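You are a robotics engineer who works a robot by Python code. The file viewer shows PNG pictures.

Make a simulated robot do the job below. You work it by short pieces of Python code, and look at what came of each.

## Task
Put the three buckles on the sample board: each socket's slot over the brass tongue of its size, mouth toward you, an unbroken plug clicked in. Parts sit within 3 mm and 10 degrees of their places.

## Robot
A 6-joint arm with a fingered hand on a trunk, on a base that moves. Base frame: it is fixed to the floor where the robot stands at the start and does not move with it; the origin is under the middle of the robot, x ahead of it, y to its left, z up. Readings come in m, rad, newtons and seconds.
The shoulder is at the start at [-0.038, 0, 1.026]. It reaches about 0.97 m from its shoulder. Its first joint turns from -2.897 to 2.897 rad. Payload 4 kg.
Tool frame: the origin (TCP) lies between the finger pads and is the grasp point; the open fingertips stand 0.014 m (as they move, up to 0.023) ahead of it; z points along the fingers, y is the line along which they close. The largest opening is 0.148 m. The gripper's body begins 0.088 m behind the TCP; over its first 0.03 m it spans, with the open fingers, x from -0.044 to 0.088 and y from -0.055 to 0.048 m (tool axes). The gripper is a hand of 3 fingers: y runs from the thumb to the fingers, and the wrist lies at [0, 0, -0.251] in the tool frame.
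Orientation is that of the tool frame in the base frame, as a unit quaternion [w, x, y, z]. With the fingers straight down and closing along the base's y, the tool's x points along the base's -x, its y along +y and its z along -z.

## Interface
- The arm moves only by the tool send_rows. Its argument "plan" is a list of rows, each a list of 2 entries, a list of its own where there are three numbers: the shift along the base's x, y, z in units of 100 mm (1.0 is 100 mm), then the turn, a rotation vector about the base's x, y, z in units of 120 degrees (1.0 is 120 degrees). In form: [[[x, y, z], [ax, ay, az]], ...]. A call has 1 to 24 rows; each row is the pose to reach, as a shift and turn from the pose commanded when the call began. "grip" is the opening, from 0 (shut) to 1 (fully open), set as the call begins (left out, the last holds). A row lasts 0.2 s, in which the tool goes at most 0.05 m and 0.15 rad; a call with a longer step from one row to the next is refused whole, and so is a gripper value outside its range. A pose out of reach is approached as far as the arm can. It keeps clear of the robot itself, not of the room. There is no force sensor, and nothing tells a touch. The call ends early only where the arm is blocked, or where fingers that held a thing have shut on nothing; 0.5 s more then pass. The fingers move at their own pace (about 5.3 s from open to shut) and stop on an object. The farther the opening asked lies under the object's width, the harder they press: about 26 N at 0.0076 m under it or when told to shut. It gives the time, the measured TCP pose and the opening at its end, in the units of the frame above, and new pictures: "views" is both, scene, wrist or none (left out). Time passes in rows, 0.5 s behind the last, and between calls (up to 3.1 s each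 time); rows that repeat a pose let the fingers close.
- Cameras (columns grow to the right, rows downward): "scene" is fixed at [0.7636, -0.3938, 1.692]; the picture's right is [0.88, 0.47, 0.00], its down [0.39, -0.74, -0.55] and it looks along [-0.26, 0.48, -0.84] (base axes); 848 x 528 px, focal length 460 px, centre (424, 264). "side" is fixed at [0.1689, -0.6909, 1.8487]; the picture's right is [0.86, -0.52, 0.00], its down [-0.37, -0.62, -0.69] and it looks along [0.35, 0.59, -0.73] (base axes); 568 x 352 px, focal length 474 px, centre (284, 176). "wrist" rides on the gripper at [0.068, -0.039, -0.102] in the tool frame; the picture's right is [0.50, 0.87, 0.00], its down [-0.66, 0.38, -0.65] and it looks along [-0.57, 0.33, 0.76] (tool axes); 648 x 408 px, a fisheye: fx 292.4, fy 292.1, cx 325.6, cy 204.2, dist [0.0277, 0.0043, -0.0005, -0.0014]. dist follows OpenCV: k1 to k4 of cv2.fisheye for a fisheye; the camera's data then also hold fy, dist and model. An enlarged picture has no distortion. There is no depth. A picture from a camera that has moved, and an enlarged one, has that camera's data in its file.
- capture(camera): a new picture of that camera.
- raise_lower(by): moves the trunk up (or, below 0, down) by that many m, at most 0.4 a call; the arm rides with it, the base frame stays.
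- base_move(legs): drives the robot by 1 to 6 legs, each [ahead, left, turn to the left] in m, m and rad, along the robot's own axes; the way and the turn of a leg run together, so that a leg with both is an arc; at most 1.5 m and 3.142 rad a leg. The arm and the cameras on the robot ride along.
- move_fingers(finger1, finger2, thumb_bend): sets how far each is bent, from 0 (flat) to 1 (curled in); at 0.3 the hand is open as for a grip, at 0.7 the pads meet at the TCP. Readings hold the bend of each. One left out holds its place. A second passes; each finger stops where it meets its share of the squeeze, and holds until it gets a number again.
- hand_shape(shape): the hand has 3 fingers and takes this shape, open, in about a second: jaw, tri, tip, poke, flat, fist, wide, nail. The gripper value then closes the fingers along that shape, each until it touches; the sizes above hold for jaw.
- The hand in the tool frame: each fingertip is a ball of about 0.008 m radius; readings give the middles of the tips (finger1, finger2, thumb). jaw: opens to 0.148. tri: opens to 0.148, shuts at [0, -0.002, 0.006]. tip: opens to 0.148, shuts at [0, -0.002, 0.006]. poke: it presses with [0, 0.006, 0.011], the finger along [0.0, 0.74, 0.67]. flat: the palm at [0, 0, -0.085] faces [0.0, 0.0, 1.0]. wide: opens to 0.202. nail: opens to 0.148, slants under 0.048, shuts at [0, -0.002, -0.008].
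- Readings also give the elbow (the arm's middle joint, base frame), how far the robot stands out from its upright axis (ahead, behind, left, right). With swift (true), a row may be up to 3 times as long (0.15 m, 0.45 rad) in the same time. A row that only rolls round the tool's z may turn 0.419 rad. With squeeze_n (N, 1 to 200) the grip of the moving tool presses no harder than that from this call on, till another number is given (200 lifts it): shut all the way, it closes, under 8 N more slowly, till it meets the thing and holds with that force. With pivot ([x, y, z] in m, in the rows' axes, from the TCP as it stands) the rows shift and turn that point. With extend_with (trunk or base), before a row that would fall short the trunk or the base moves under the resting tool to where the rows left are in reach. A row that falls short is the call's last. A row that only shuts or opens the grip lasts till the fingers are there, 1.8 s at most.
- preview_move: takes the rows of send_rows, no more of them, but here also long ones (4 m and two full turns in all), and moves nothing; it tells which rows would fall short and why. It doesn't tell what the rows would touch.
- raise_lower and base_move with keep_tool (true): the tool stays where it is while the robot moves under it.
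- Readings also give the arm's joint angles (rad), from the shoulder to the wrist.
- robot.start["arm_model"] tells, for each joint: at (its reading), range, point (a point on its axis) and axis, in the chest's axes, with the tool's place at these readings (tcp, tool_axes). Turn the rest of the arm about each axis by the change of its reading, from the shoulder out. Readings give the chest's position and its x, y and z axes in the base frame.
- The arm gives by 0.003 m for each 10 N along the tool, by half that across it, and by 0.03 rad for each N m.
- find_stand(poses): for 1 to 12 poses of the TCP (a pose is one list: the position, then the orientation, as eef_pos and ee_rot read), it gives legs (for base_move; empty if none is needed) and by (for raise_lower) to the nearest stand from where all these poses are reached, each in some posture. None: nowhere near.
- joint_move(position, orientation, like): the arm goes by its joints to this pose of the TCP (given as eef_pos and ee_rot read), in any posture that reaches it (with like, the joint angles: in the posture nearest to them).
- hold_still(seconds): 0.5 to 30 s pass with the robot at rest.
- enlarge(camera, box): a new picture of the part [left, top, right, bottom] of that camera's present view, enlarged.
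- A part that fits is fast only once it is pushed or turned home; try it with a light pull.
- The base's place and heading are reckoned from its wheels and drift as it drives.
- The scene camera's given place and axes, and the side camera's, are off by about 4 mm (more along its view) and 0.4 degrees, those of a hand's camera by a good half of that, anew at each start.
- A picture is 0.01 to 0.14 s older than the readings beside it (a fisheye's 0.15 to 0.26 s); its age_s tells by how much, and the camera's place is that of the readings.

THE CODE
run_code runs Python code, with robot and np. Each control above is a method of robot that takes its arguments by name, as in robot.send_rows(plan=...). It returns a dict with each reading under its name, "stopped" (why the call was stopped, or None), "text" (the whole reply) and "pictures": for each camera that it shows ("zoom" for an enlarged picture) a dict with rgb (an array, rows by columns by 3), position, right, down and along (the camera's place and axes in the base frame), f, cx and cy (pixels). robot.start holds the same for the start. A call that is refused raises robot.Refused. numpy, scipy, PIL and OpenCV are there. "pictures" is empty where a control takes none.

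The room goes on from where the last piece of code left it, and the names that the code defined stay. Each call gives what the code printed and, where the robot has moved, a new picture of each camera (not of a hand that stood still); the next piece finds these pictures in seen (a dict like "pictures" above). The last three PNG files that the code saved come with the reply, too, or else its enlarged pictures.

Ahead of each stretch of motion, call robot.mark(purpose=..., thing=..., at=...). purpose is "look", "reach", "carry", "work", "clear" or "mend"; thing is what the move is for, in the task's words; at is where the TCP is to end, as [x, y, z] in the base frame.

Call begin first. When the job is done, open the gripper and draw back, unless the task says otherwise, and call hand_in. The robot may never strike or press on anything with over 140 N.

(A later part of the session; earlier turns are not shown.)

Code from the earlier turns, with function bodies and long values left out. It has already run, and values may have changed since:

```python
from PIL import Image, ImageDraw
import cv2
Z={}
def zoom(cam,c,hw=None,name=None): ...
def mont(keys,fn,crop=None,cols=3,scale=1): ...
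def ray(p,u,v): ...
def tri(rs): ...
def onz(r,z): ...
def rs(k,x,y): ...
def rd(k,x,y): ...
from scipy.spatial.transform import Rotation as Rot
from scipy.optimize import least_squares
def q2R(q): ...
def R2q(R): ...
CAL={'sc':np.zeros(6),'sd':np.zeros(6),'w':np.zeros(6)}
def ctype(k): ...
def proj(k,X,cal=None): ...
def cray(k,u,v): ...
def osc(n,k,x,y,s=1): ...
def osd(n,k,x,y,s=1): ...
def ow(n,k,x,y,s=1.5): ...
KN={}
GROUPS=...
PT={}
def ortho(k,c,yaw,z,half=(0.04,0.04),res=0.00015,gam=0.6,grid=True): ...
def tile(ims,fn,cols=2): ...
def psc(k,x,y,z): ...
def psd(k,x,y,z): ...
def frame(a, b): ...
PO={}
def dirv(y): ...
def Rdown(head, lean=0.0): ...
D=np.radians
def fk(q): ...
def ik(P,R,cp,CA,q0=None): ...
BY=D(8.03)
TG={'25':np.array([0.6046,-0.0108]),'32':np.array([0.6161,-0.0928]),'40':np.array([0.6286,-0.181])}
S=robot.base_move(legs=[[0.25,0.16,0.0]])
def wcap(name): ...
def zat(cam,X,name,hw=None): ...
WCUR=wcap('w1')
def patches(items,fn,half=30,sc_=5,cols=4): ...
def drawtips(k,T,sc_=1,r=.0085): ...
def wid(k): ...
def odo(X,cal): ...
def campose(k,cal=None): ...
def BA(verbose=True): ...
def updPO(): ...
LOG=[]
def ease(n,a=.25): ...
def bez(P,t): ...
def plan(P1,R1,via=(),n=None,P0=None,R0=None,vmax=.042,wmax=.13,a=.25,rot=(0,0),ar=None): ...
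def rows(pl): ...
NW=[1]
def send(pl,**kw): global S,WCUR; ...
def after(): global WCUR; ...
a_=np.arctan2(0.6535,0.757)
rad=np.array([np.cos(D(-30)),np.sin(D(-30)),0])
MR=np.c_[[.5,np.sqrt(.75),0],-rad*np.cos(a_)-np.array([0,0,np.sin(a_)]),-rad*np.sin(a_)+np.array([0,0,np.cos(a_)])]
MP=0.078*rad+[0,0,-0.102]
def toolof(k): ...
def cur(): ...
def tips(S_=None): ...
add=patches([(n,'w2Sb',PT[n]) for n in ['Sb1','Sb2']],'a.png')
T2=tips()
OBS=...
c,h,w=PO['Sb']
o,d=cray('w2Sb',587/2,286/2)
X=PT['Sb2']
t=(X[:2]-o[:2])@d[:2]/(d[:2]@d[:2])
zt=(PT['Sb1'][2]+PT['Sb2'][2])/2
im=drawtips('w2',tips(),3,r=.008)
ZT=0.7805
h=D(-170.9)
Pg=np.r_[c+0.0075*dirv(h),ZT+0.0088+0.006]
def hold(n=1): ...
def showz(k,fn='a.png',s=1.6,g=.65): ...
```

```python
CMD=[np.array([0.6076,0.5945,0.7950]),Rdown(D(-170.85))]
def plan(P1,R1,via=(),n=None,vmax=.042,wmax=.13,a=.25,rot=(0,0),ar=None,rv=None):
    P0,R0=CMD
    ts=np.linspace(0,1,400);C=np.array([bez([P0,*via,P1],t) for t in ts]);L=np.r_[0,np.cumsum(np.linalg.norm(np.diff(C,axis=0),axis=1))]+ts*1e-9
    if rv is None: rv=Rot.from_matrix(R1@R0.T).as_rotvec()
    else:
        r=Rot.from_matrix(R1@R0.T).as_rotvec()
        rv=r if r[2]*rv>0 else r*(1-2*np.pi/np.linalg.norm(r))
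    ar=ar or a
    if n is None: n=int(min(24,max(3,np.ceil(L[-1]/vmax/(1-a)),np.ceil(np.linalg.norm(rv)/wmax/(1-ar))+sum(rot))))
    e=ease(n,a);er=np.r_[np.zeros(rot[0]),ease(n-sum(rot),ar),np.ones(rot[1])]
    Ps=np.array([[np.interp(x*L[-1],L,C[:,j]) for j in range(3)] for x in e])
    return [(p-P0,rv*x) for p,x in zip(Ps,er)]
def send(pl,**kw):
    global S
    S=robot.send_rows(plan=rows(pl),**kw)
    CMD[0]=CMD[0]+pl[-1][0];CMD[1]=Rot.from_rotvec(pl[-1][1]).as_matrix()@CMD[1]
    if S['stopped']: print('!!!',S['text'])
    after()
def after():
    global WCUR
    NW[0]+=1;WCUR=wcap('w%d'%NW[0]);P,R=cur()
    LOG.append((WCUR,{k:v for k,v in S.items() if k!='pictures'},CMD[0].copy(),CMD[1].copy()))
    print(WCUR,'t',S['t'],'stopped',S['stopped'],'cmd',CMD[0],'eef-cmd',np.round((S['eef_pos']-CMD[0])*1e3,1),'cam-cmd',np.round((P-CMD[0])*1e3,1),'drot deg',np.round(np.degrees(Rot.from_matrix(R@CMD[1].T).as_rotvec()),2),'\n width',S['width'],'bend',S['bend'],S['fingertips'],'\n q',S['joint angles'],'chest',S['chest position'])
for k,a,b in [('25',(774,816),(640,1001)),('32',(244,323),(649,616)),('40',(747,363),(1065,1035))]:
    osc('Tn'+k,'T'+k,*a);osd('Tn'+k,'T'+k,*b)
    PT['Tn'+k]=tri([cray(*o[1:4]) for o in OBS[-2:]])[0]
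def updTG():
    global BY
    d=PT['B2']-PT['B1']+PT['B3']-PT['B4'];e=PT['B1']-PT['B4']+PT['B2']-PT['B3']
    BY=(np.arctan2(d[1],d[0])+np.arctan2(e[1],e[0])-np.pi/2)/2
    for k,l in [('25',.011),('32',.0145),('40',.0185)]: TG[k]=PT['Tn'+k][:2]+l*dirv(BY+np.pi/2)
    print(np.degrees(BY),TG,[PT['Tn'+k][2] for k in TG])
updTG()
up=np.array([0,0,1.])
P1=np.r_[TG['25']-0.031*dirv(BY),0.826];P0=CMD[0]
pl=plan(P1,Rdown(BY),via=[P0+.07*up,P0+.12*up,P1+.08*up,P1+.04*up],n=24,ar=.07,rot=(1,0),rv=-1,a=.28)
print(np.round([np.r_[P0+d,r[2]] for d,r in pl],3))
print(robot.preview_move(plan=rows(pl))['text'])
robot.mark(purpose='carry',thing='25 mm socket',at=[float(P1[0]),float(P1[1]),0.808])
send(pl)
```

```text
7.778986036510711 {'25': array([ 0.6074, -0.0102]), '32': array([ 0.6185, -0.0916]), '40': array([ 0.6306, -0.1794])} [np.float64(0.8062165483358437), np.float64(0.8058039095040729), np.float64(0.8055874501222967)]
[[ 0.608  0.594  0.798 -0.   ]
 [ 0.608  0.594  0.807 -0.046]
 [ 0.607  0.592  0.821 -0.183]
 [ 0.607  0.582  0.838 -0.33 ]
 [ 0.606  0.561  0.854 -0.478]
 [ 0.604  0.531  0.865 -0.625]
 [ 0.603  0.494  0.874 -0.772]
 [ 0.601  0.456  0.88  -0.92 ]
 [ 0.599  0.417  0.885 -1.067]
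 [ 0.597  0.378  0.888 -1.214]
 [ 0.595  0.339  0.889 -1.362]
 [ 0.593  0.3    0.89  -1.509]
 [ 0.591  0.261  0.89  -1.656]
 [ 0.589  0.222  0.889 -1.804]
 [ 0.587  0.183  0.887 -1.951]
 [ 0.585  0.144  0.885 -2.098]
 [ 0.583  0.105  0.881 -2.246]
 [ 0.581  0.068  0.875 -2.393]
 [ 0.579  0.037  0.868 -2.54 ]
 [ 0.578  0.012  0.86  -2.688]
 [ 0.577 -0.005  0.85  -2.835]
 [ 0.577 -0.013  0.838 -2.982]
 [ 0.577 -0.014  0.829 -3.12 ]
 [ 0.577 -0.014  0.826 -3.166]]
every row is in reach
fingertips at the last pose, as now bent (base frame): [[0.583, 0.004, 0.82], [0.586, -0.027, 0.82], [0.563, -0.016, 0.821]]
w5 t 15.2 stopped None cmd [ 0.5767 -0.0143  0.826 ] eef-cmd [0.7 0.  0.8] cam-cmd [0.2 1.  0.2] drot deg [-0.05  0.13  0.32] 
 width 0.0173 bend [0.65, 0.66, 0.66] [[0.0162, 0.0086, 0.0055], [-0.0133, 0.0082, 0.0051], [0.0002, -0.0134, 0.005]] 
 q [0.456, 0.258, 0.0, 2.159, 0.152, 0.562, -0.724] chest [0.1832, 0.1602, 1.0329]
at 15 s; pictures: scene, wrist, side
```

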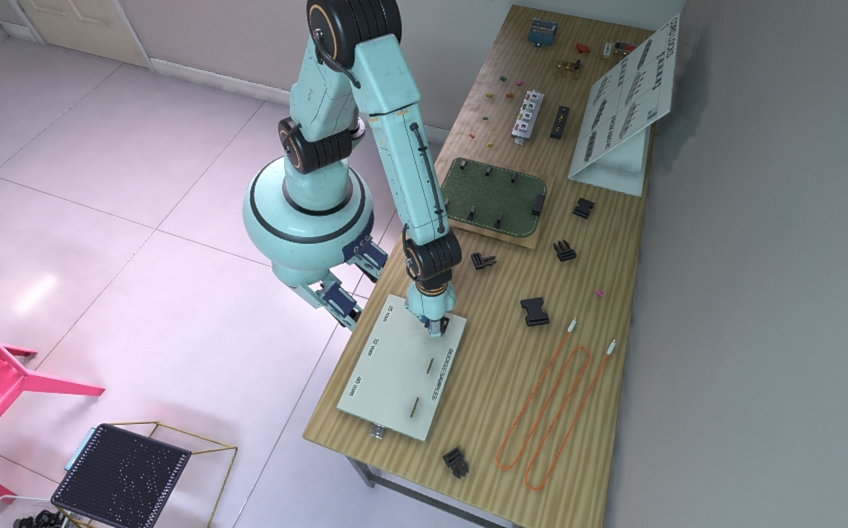

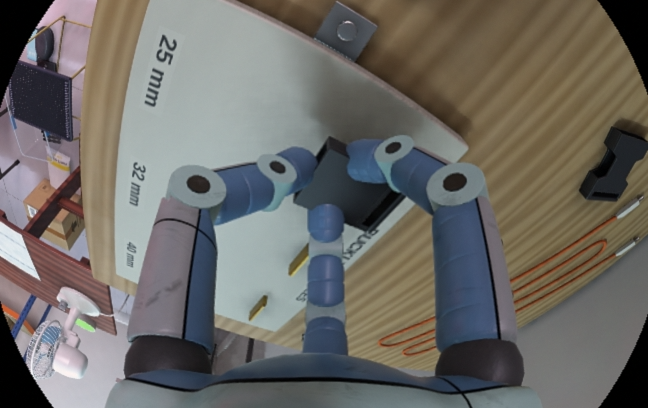

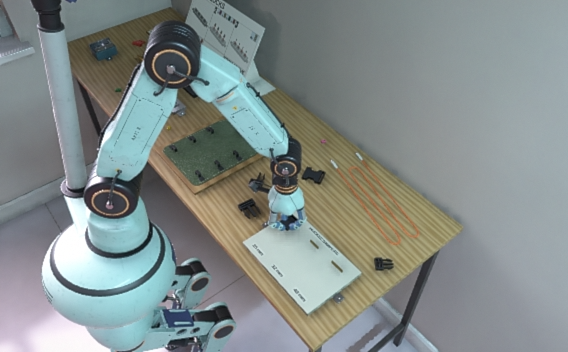

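```python
X=CMD[0]+np.r_[0.012*dirv(BY),-0.004]
zat('wrist',X,'w5z',hw=(150,150));showz('w5z',s=2)
zat('scene',X,'scH5');zat('side',X,'sdH5')
def crop(k,h,s,g=.65):
    im=Z[k]['rgb'];H,W=im.shape[:2];im=im[H//2-h:H//2+h,W//2-h:W//2+h]
    return cv2.resize(np.clip((im/255.)**g*255,0,255).astype(np.uint8),None,fx=s,fy=s,interpolation=cv2.INTER_CUBIC)
tile([crop('scH5',120,3),crop('sdH5',120,3)],'b.png')
items=[]
for n in ['B2','B3','B4','Tn32','Tn40']:
    zat('wrist',PT[n],'w5'+n);items.append((n,'w5'+n,PT[n]))
add=patches(items,'c.png',cols=3)
```

```text
at 15 s; pictures: a.png, b.png, c.png
```

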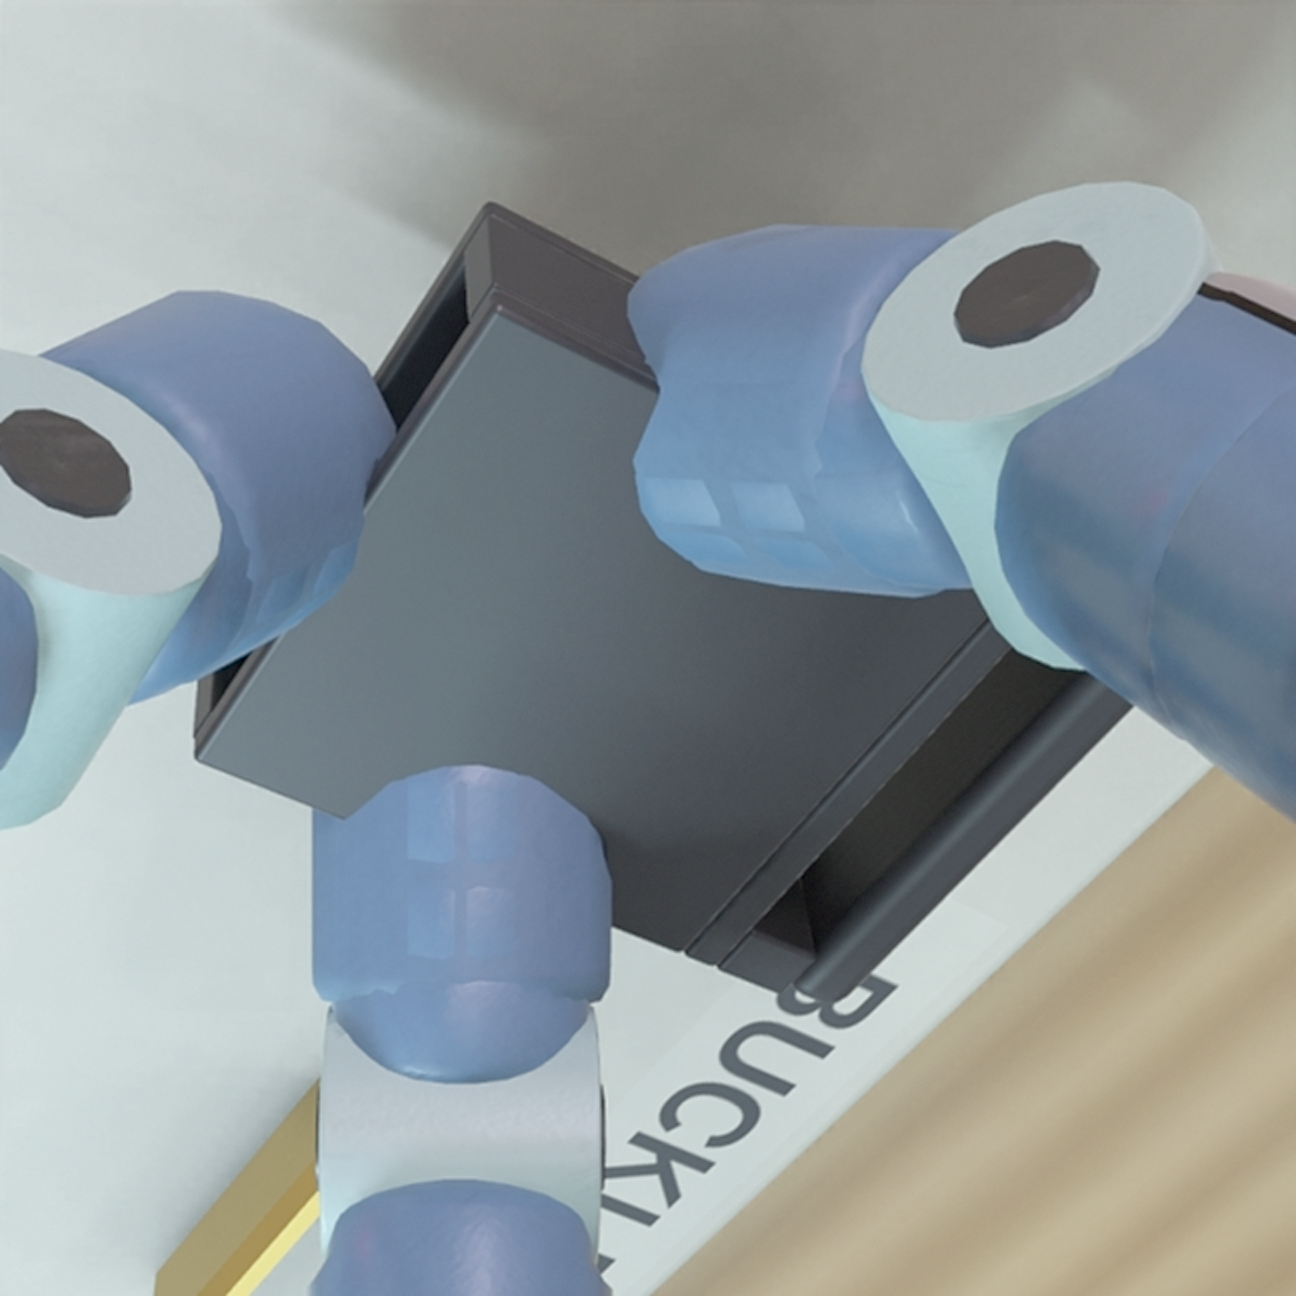

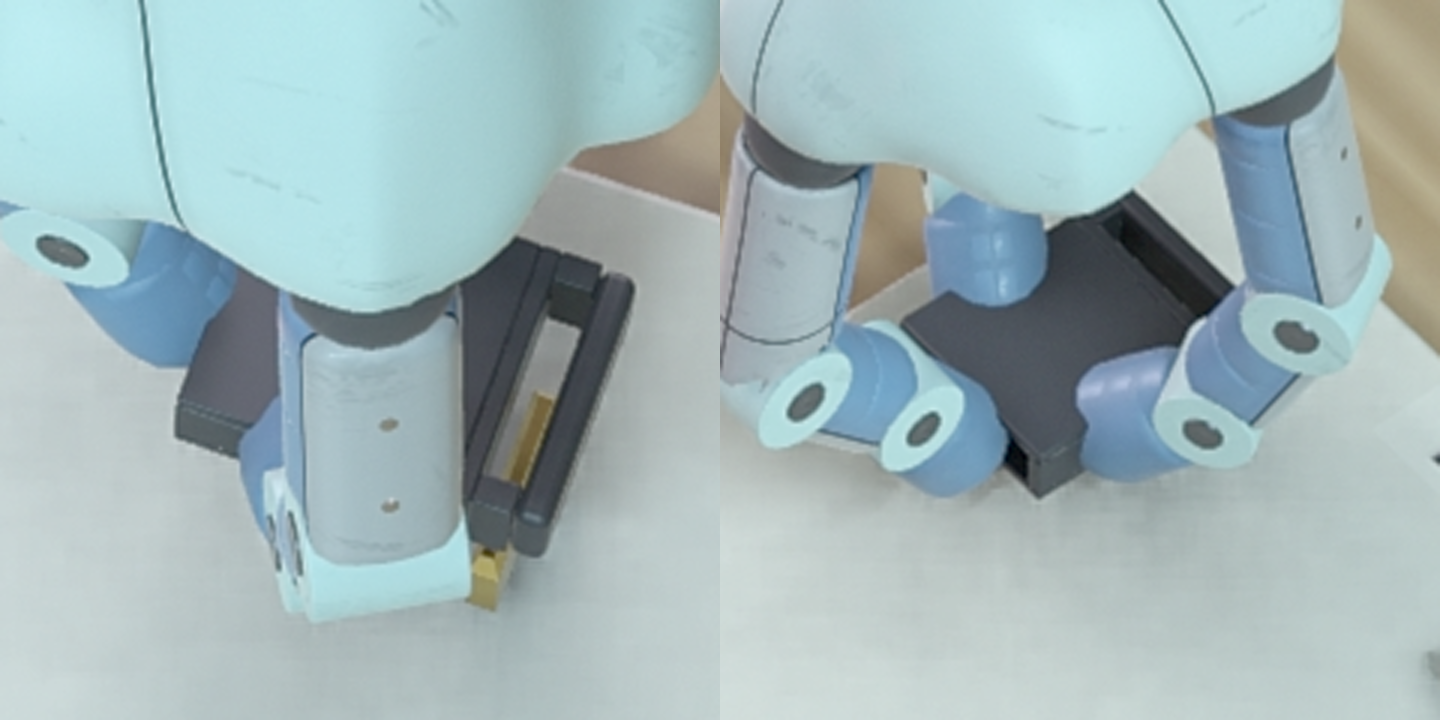

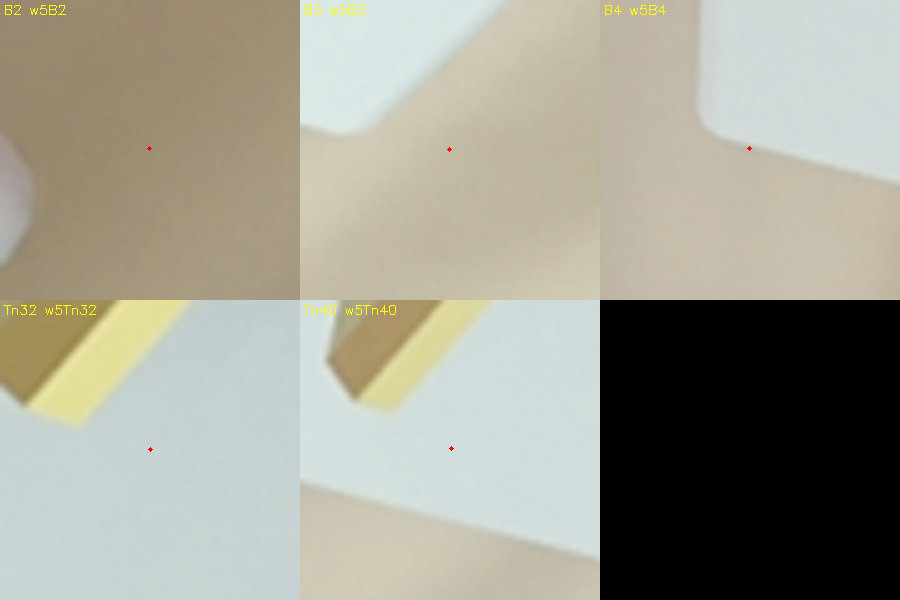

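```python
add(356,137,2);add(703,130,2);add(52,417,1);add(374,408,1)
import inspect
def BA(verbose=False,show=()):
    names=sorted({o[0] for o in OBS}-set(KN))
    for n in names:
        if n not in PT: PT[n]=tri([cray(o[1],o[2],o[3]) for o in OBS if o[0]==n])[0]
    for o in OBS:
        if o[1][0]=='w': CAL.setdefault(wid(o[1]),np.zeros(6))
    keys=list(CAL);sz=np.cumsum([0]+[len(CAL[k]) for k in keys]);N=sz[-1]
    pri={'sc':[.003,.003,.005]+[.005]*3,'sd':[.003,.003,.005]+[.005]*3,'w':[.0016,.0016,.0025]+[.003]*3,'odo':[.01,.01,.0003,.02]}
    sg=np.concatenate([pri.get(k,[.0005]*3+[.002]*3) for k in keys])
    x0=np.r_[np.concatenate([CAL[k] for k in keys]),np.concatenate([PT[n] for n in names])]
    byk={}
    for i,o in enumerate(OBS): byk.setdefault(o[1],[]).append(i)
    UV=np.array([o[2:4] for o in OBS]);SG=np.array([o[4] for o in OBS])[:,None]
    def f(x):
        cal={k:x[sz[i]:sz[i+1]] for i,k in enumerate(keys)}
        P={n:x[N+3*i:N+3+3*i] for i,n in enumerate(names)}
        for n in KN: P[n]=odo(KN[n],cal)[0] if n.endswith('_0') else KN[n]
        uv=np.zeros_like(UV)
        for k,I in byk.items(): uv[I]=proj(k,np.array([P[OBS[i][0]] for i in I]),cal)
        r=[((uv-UV)/SG).ravel()]
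        for g,s in GROUPS:
            z=np.array([P[n][2] for n in g]); r.append((z-z.mean())/s)
        r.append(x[:N]/sg)
        return np.concatenate(r)
    S=least_squares(f,x0,x_scale=1e-3,max_nfev=12,ftol=1e-4)
    x=S.x; sd_=np.sqrt(np.diag(np.linalg.inv(S.jac.T@S.jac)))
    for i,k in enumerate(keys):
        CAL[k]=x[sz[i]:sz[i+1]];print(k,CAL[k])
    for i,n in enumerate(names):
        PT[n]=x[N+3*i:N+3+3*i]
        if verbose or n in show: print(n,PT[n],sd_[N+3*i:N+3+3*i])
    r=f(x)
    print('big:',[(o[0],o[1],np.round(r[2*i:2*i+2]*o[4],1)) for i,o in enumerate(OBS) if np.abs(r[2*i:2*i+2]).max()>1.5])
GROUPS.append((['Tn25','Tn32','Tn40'],.0002))
BA(show=['B1','Sb1','Pc1']);updTG()
def fitpose(obs,c0,h0,tilt=0.2,zprior=None):
    def f(x):
        R=Rot.from_euler('ZYX',x[3:]).as_matrix()
        r=[(proj(k,x[:3]+R@(np.array(m)/1e3))-[u,v])/s for m,k,u,v,s in obs]
        return np.r_[np.concatenate(r),x[4:]/tilt,[] if zprior is None else (x[2]-zprior[0])/zprior[1]]
    s_=least_squares(f,np.r_[c0,h0,0,0],x_scale=1e-3);x=s_.x
    print('pose',x[:3],'yaw,pitch,roll',np.degrees(x[3:]),'sd',np.sqrt(np.diag(np.linalg.inv(s_.jac.T@s_.jac))),'\n res',np.round(s_.fun,1))
    return x[:3],Rot.from_euler('ZYX',x[3:]).as_matrix()
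def Ow(k,L,sc_=2,s=2): return [(m,k,u/sc_,v/sc_,s) for m,(u,v) in L]
def Osc(k,L,h=120,sc_=3,s=.8): return [(m,k,424-h+(u%(2*h*sc_))/sc_,264-h+v/sc_,s) for m,(u,v) in L]
def Osd(k,L,h=120,sc_=3,s=.8): return [(m,k,284-h+(u%(2*h*sc_))/sc_,176-h+v/sc_,s) for m,(u,v) in L]
obs=Ow('w5z',[((0,16.6,0),(497,303)),((0,-16.6,0),(196,760)),((10.1,-16.6,0),(345,819)),((33.3,-16.6,0),(684,952)),((35.6,-16.6,0),(719,966)),((40.7,-12.8,0),(816,958)),((0,16.6,-10.8),(489,202))])
obs+=Osc('scH5',[((0,-16.6,0),(177,400)),((0,-16.6,-10.8),(176,436)),((35.8,12.8,0),(554,281)),((40.7,12.8,0),(591,294)),((35.8,-12.8,0),(484,476)),((40.7,-12.8,0),(519,488))])
obs+=Osd('sdH5',[((0,16.6,0),(902,320)),((0,-16.6,0),(1041,457)),((0,-16.6,-10.8),(1040,498)),((40.7,12.8,0),(1124,206))])
Po,Ro=fitpose(obs,CMD[0]-[.007,0,.003],BY)
RB=Rot.from_rotvec([0,0,BY]).as_matrix()
for z in [0,-.011]: print('slot rel tongue top',RB.T@(Po+Ro@[.03825,0,z]-np.r_[TG['25'],PT['Tn25'][2]])*1e3)
```

```text
sc [-0.0019 -0.0009 -0.001  -0.0023  0.0021  0.0028]
sd [-0.001  -0.0019  0.0047  0.001  -0.0045 -0.0004]
w [ 0.      0.0012 -0.0016  0.0034 -0.0004 -0.0011]
odo [ 0.0027  0.0013  0.0001 -0.0058]
w0 [-0.0001 -0.0001  0.0001 -0.0004  0.0002  0.0004]
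w1 [ 0.0001  0.0002 -0.0002 -0.0005  0.0022 -0.0017]
w2 [ 0.0001  0.0003  0.0001  0.0006 -0.0003 -0.0005]
w5 [ 0.0001  0.0003  0.0001 -0.0007 -0.0001  0.002 ]
B1 [0.458  0.0161 0.7928] [0.0008 0.0009 0.0008]
Pc1 [ 0.7497 -0.2164  0.791 ] [0.0011 0.0011 0.001 ]
Sb1 [0.6114 0.6122 0.7906] [0.0004 0.0007 0.0008]
big: [('Sa1', 'w0Sa', array([ 2.7, -0.7])), ('th_0', 'scH0', array([ 0.7, -4.6])), ('f2_0', 'sdH0', array([1.2, 4.5]))]
7.62232090236161 {'25': array([ 0.606 , -0.0111]), '32': array([ 0.617, -0.093]), '40': array([ 0.6287, -0.181 ])} [np.float64(0.8049985606300185), np.float64(0.8050734746715829), np.float64(0.8048354923394005)]
pose [ 0.5688 -0.0134  0.8272] yaw,pitch,roll [ 7.8244  1.8058 -0.4924] sd [0.0001 0.0001 0.0002 0.0029 0.0061 0.0086] 
 res [-1.2  0.6 -1.2 -1.6  0.6 -0.4 -1.6  0.1 -2.6 -0.3 -1.2 -0.7 -1.2 -0.5
  1.2 -0.6  0.3  1.1  0.5  0.3  1.8  0.5  0.5 -2.2  2.8 -1.4  1.3 -1.
  1.  -1.8  0.8 -0.1  1.4 -0.2  0.2 -0. ]
slot rel tongue top [ 1.1069  2.7711 20.9896]
slot rel tongue top [0.7606 2.6754 9.9955]
at 15 s; pictures: none, as the robot has not moved
```

```python
d=RB@np.array([-0.0007,-0.0027,0]);P0=CMD[0];P1=P0+d;P1[2]=0.8075
send(plan(P1,CMD[1],via=[P0+d-.001*up,P0+d-.002*up],n=8,a=.4))
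X=CMD[0]+np.r_[0.012*dirv(BY),-0.004]
def look(X,hw=150,h=120,s_=3):
    n=WCUR[1:]
    zat('wrist',X,WCUR+'z',hw=(hw,hw));showz(WCUR+'z',s=2)
    zat('scene',X,'scH'+n);zat('side',X,'sdH'+n)
    tile([crop('scH'+n,h,s_),crop('sdH'+n,h,s_)],'b.png')
look(X)
```

```text
w6 t 16.9 stopped None cmd [ 0.5763 -0.0171  0.8075] eef-cmd [ 0.7 -1.   1.7] cam-cmd [-1.3  0.2 -0. ] drot deg [-0.01  0.17  0.29] 
 width 0.0173 bend [0.65, 0.66, 0.66] [[0.0162, 0.0086, 0.0055], [-0.0133, 0.0082, 0.0051], [0.0002, -0.0134, 0.005]] 
 q [0.459, 0.302, 0.0, 2.162, 0.166, 0.517, -0.744] chest [0.1831, 0.1603, 1.0329]
at 17 s; pictures: scene, wrist, side, a.png, b.png
```

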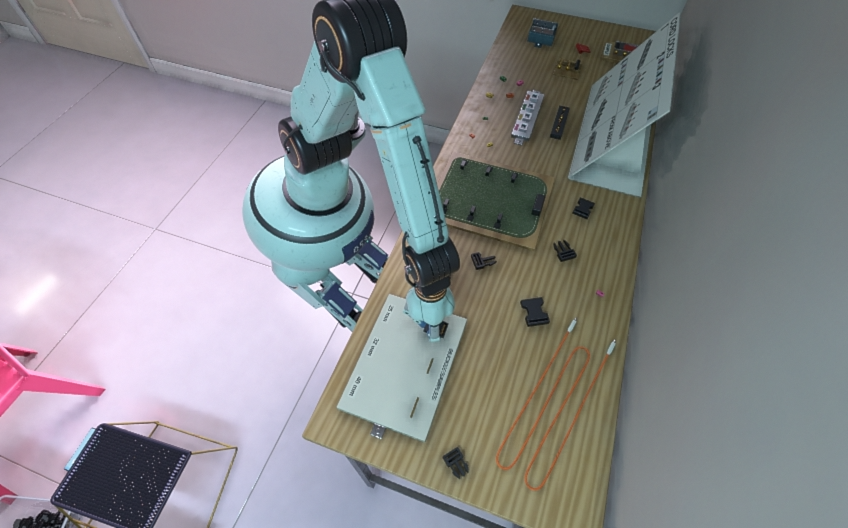

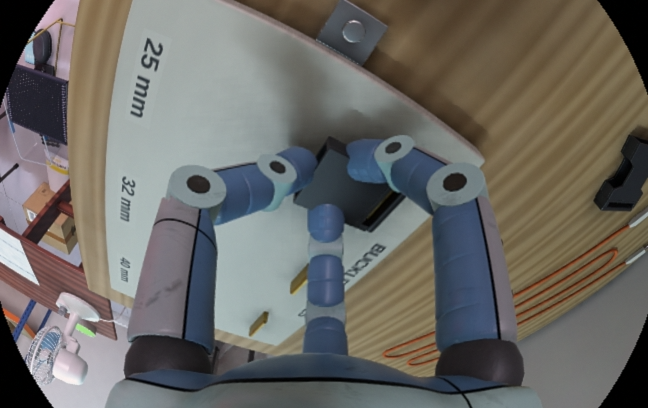

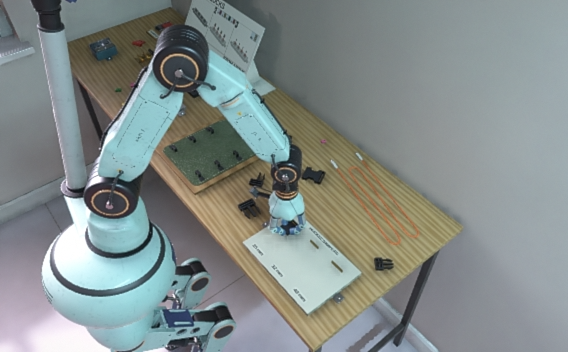

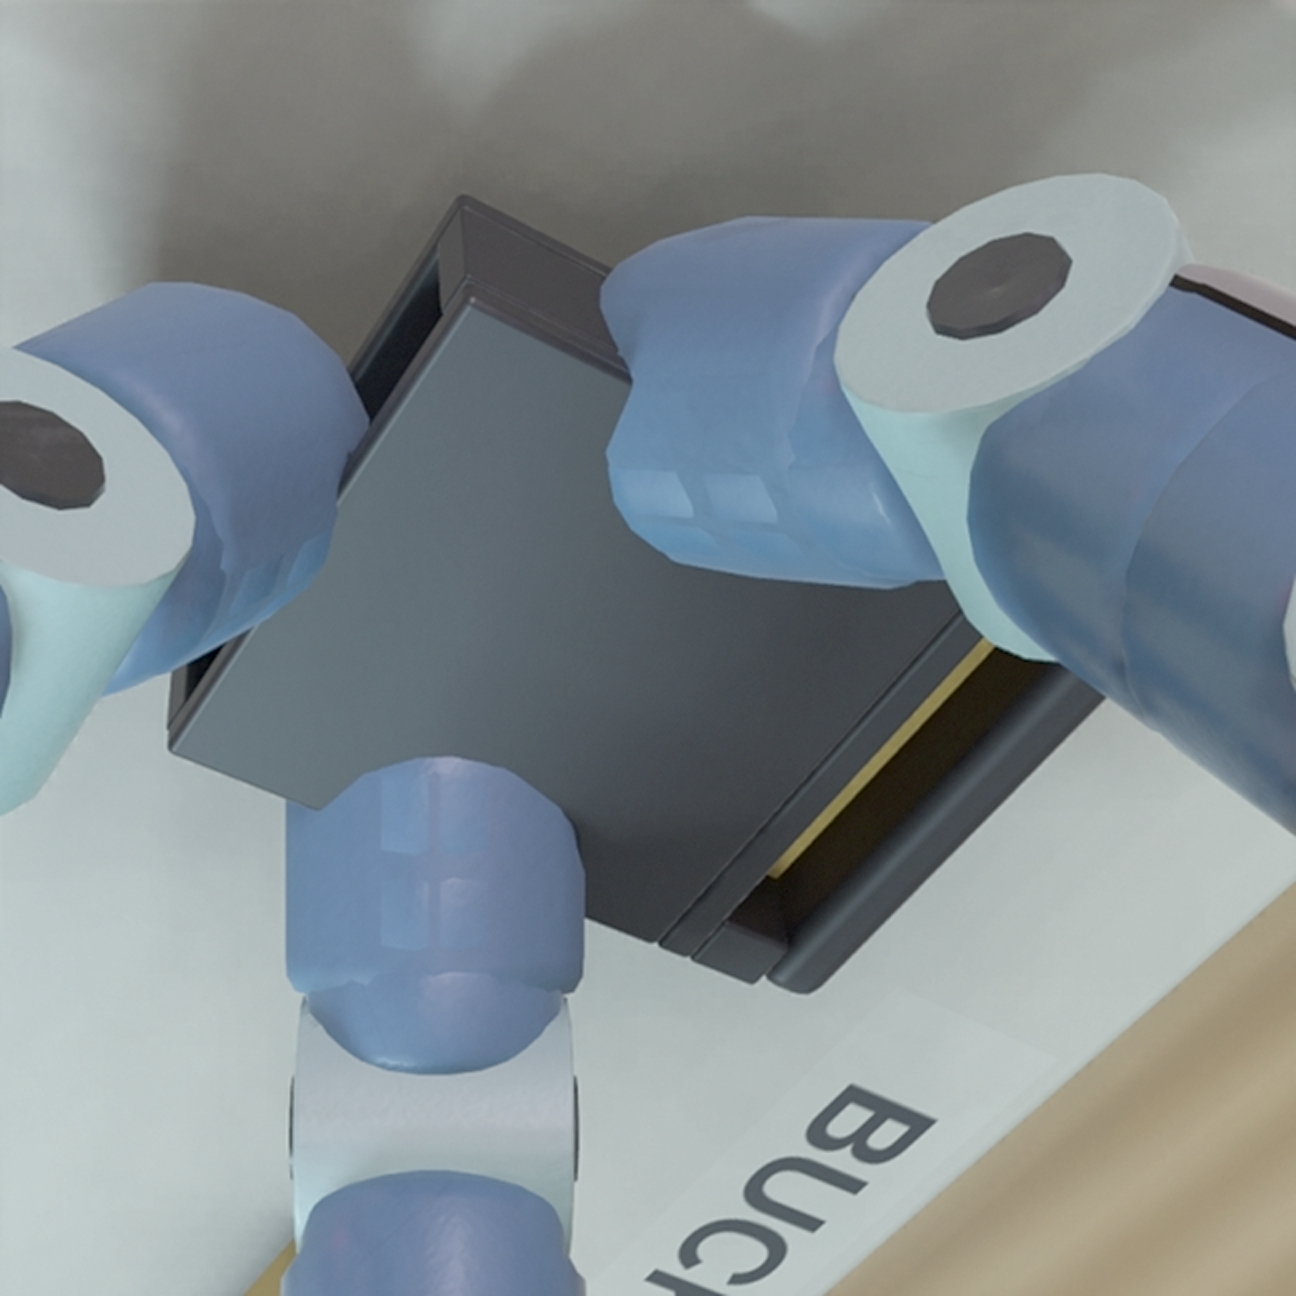

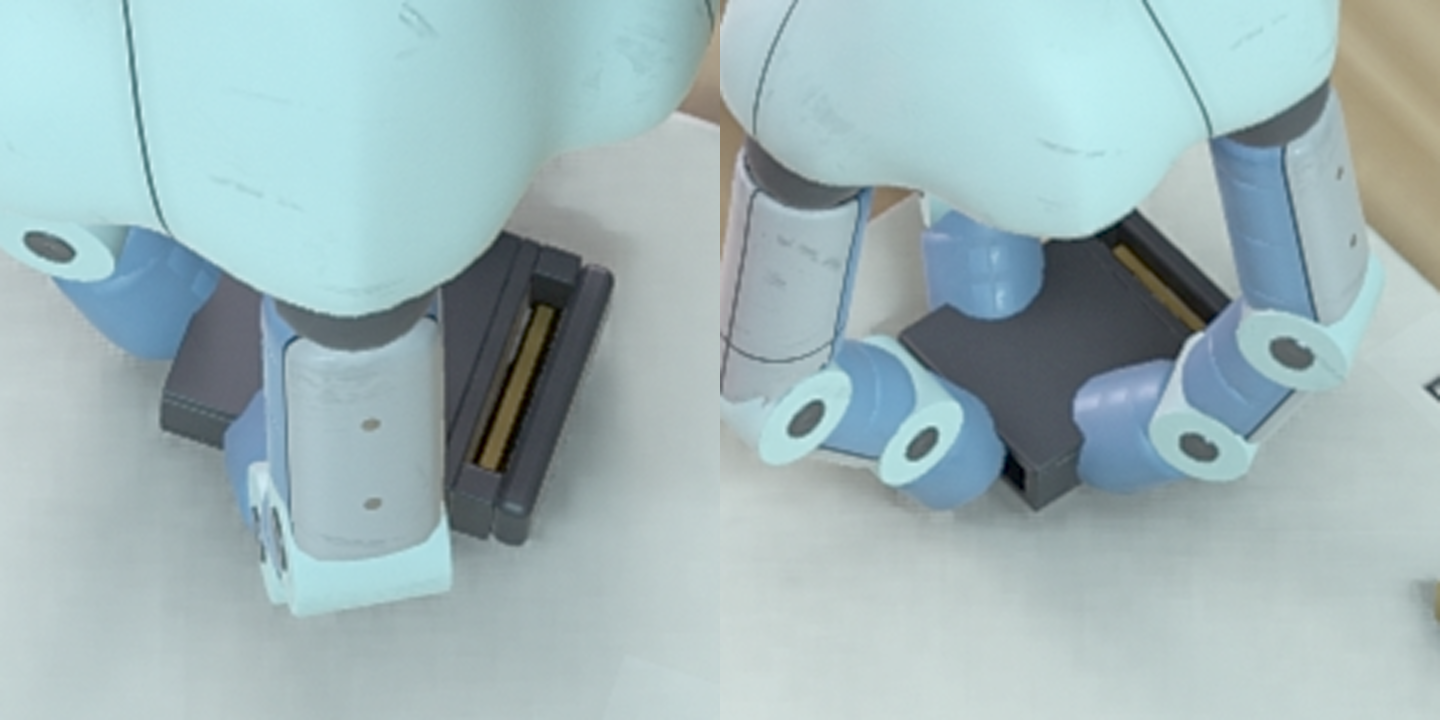

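```python
zt=0.791;updPO();c,h,w=PO['Pc'];print(c,np.degrees(h),w)
robot.mark(purpose='clear',thing='25 mm socket',at=[float(x) for x in CMD[0]])
send(hold(1),grip=0.35,squeeze_n=26)
Pg=np.r_[c-0.0232*dirv(h),0.7950];Ph=Pg+0.025*up;P0=CMD[0]
pl=plan(Ph,Rdown(h),via=[P0+.05*up,P0+.08*up,Ph+.07*up,Ph+.03*up],rot=(3,1),a=.35,vmax=.036)
print(np.round([np.r_[P0+d,r[2]] for d,r in pl],3))
robot.mark(purpose='reach',thing='25 mm plug',at=[float(x) for x in Pg])
send(pl)
look(np.r_[c,0.79],hw=160)
zat('scene',np.r_[TG['25']-.02*dirv(BY),.80],'scK25');zat('side',np.r_[TG['25']-.02*dirv(BY),.80],'sdK25')
tile([crop('scK25',120,3),crop('sdK25',120,3)],'c.png')
```

```text
[ 0.7411 -0.2307] -31.10164645118979 0.033453590356261595
w7 t 19.0 stopped None cmd [ 0.5763 -0.0171  0.8075] eef-cmd [-0.1 -1.4  1.1] cam-cmd [0.3 0.1 0.8] drot deg [-0.05  0.11  0.41] 
 width 0.0441 bend [0.63, 0.63, 0.59] [[0.0207, 0.0105, 0.0022], [-0.0198, 0.0103, 0.0023], [0.0005, -0.0231, 0.0021]] 
 q [0.459, 0.304, 0.0, 2.164, 0.166, 0.513, -0.745] chest [0.1831, 0.1602, 1.0328]
[[ 0.576 -0.017  0.811 -0.   ]
 [ 0.577 -0.017  0.821 -0.   ]
 [ 0.579 -0.021  0.838 -0.   ]
 [ 0.589 -0.035  0.854 -0.015]
 [ 0.606 -0.059  0.865 -0.059]
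 [ 0.626 -0.086  0.871 -0.133]
 [ 0.646 -0.113  0.873 -0.236]
 [ 0.665 -0.141  0.872 -0.339]
 [ 0.685 -0.168  0.868 -0.443]
 [ 0.702 -0.193  0.86  -0.546]
 [ 0.715 -0.21   0.848 -0.62 ]
 [ 0.72  -0.218  0.834 -0.664]
 [ 0.721 -0.219  0.823 -0.679]
 [ 0.721 -0.219  0.82  -0.679]]
w8 t 22.2 stopped None cmd [ 0.7212 -0.2187  0.82  ] eef-cmd [ 0.8  0.1 -0.2] cam-cmd [0.6 1.4 0.4] drot deg [-0.09  0.16  0.2 ] 
 width 0.0508 bend [0.56, 0.56, 0.56] [[0.0294, 0.0172, 0.0067], [-0.0288, 0.0168, 0.0064], [0.0, -0.0338, 0.0061]] 
 q [0.648, 0.771, 0.0, 1.21, 0.131, 1.016, -0.173] chest [0.1832, 0.1602, 1.0329]
at 22 s; pictures: scene, wrist, side, a.png, b.png, c.png
```

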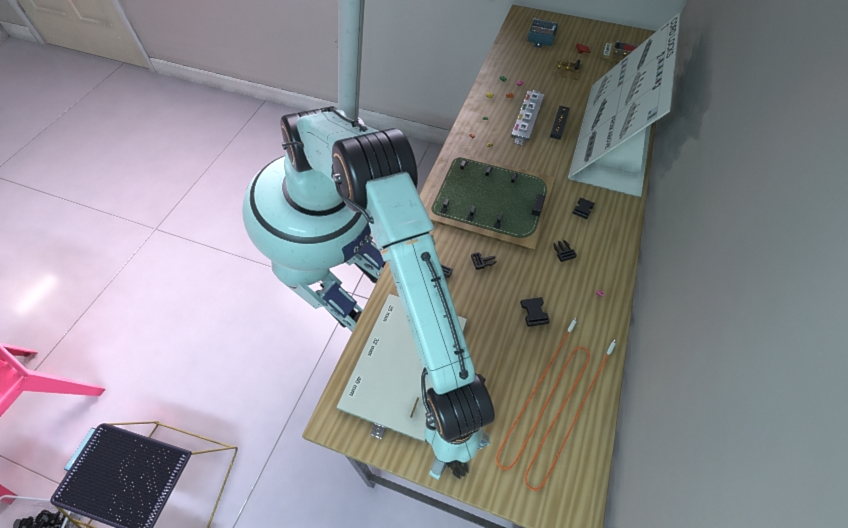

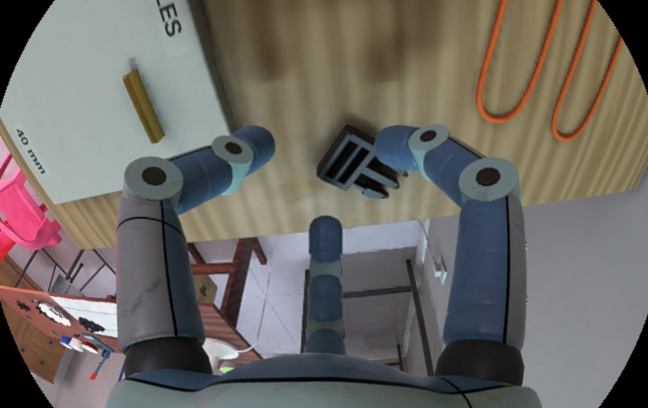

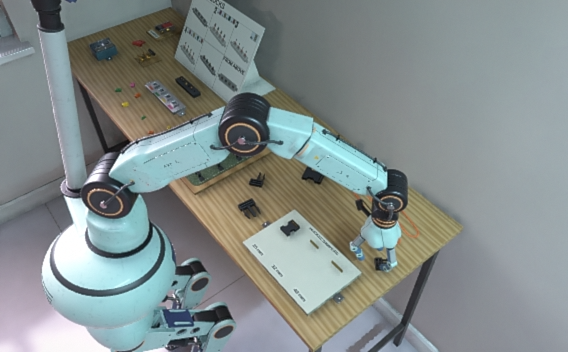

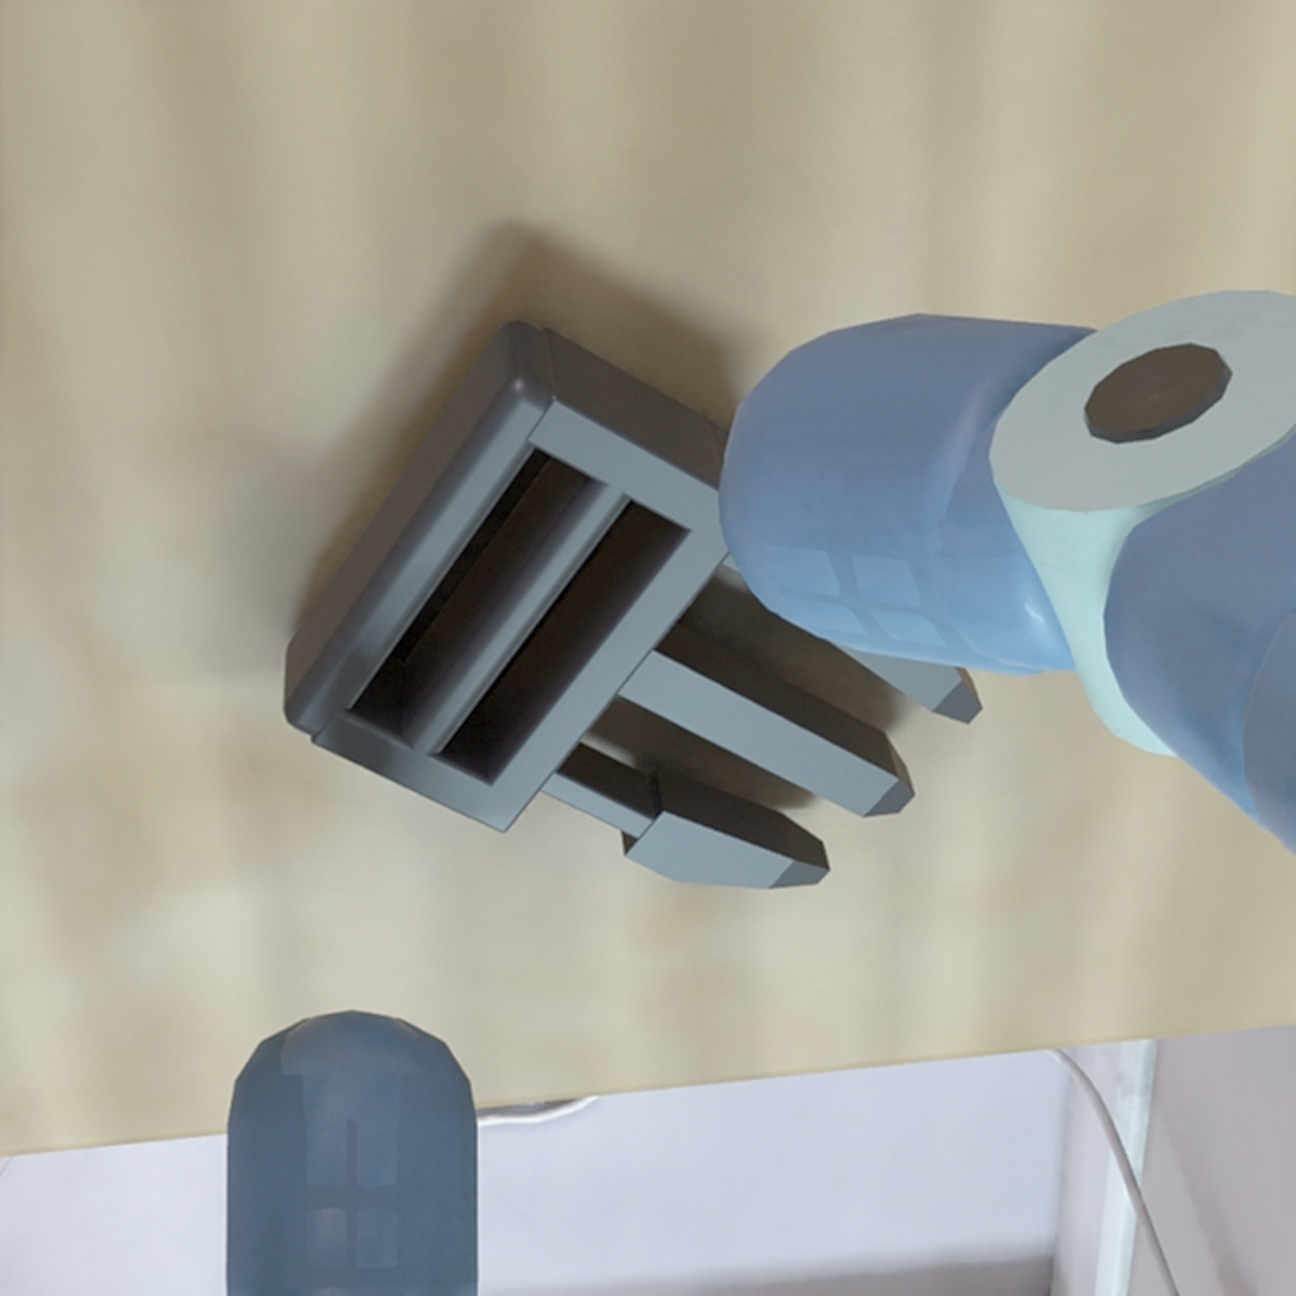

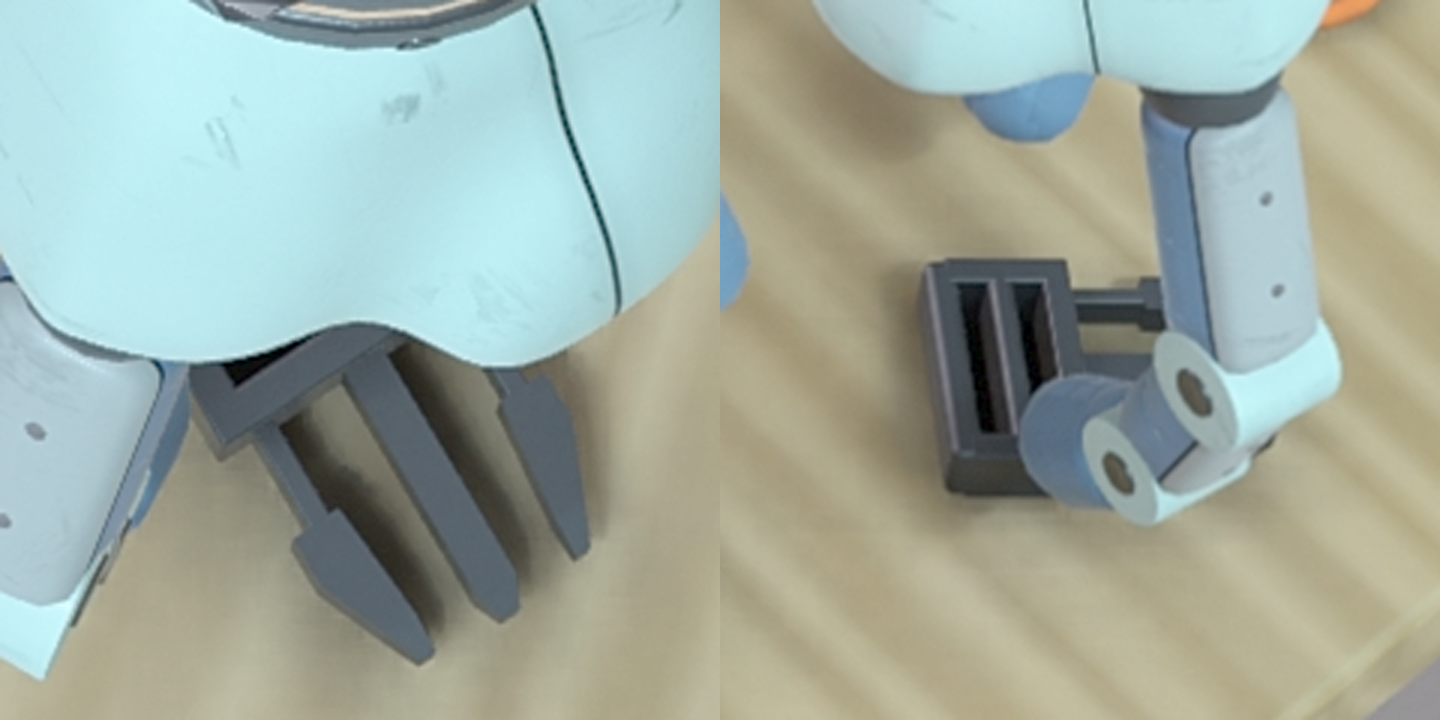

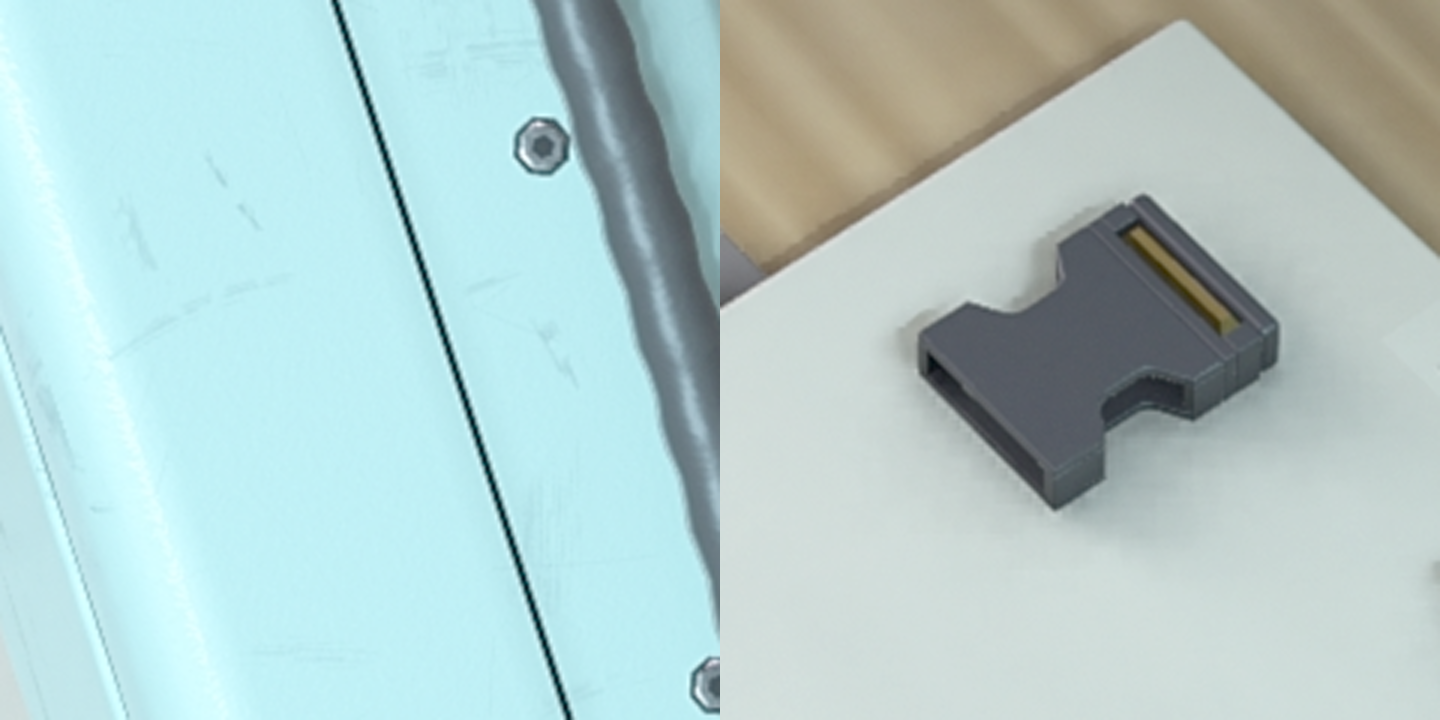

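```python
OBS.append(('Pc2','w8z',504/2,832/2,1.5))
items=[]
for n in ['B4','Tn40']:
    zat('wrist',PT[n],'w8'+n);items.append((n,'w8'+n,PT[n]))
items+=[('Pc2','w8z',PT['Pc2']),('Pc2','scPc',PT['Pc2']),('Pc2','sdPc',PT['Pc2']),('Pc1','scPc',PT['Pc1']),('Pc1','sdPc',PT['Pc1']),('Tn40','scT40',PT['Tn40']),('Tn40','sdT40',PT['Tn40']),('Tn25','sdT25',PT['Tn25']),('Tn25','scT25',PT['Tn25']),('Tn32','sdT32',PT['Tn32'])]
add=patches(items,'a.png',cols=4)
```

```text
at 22 s; pictures: a.png
```

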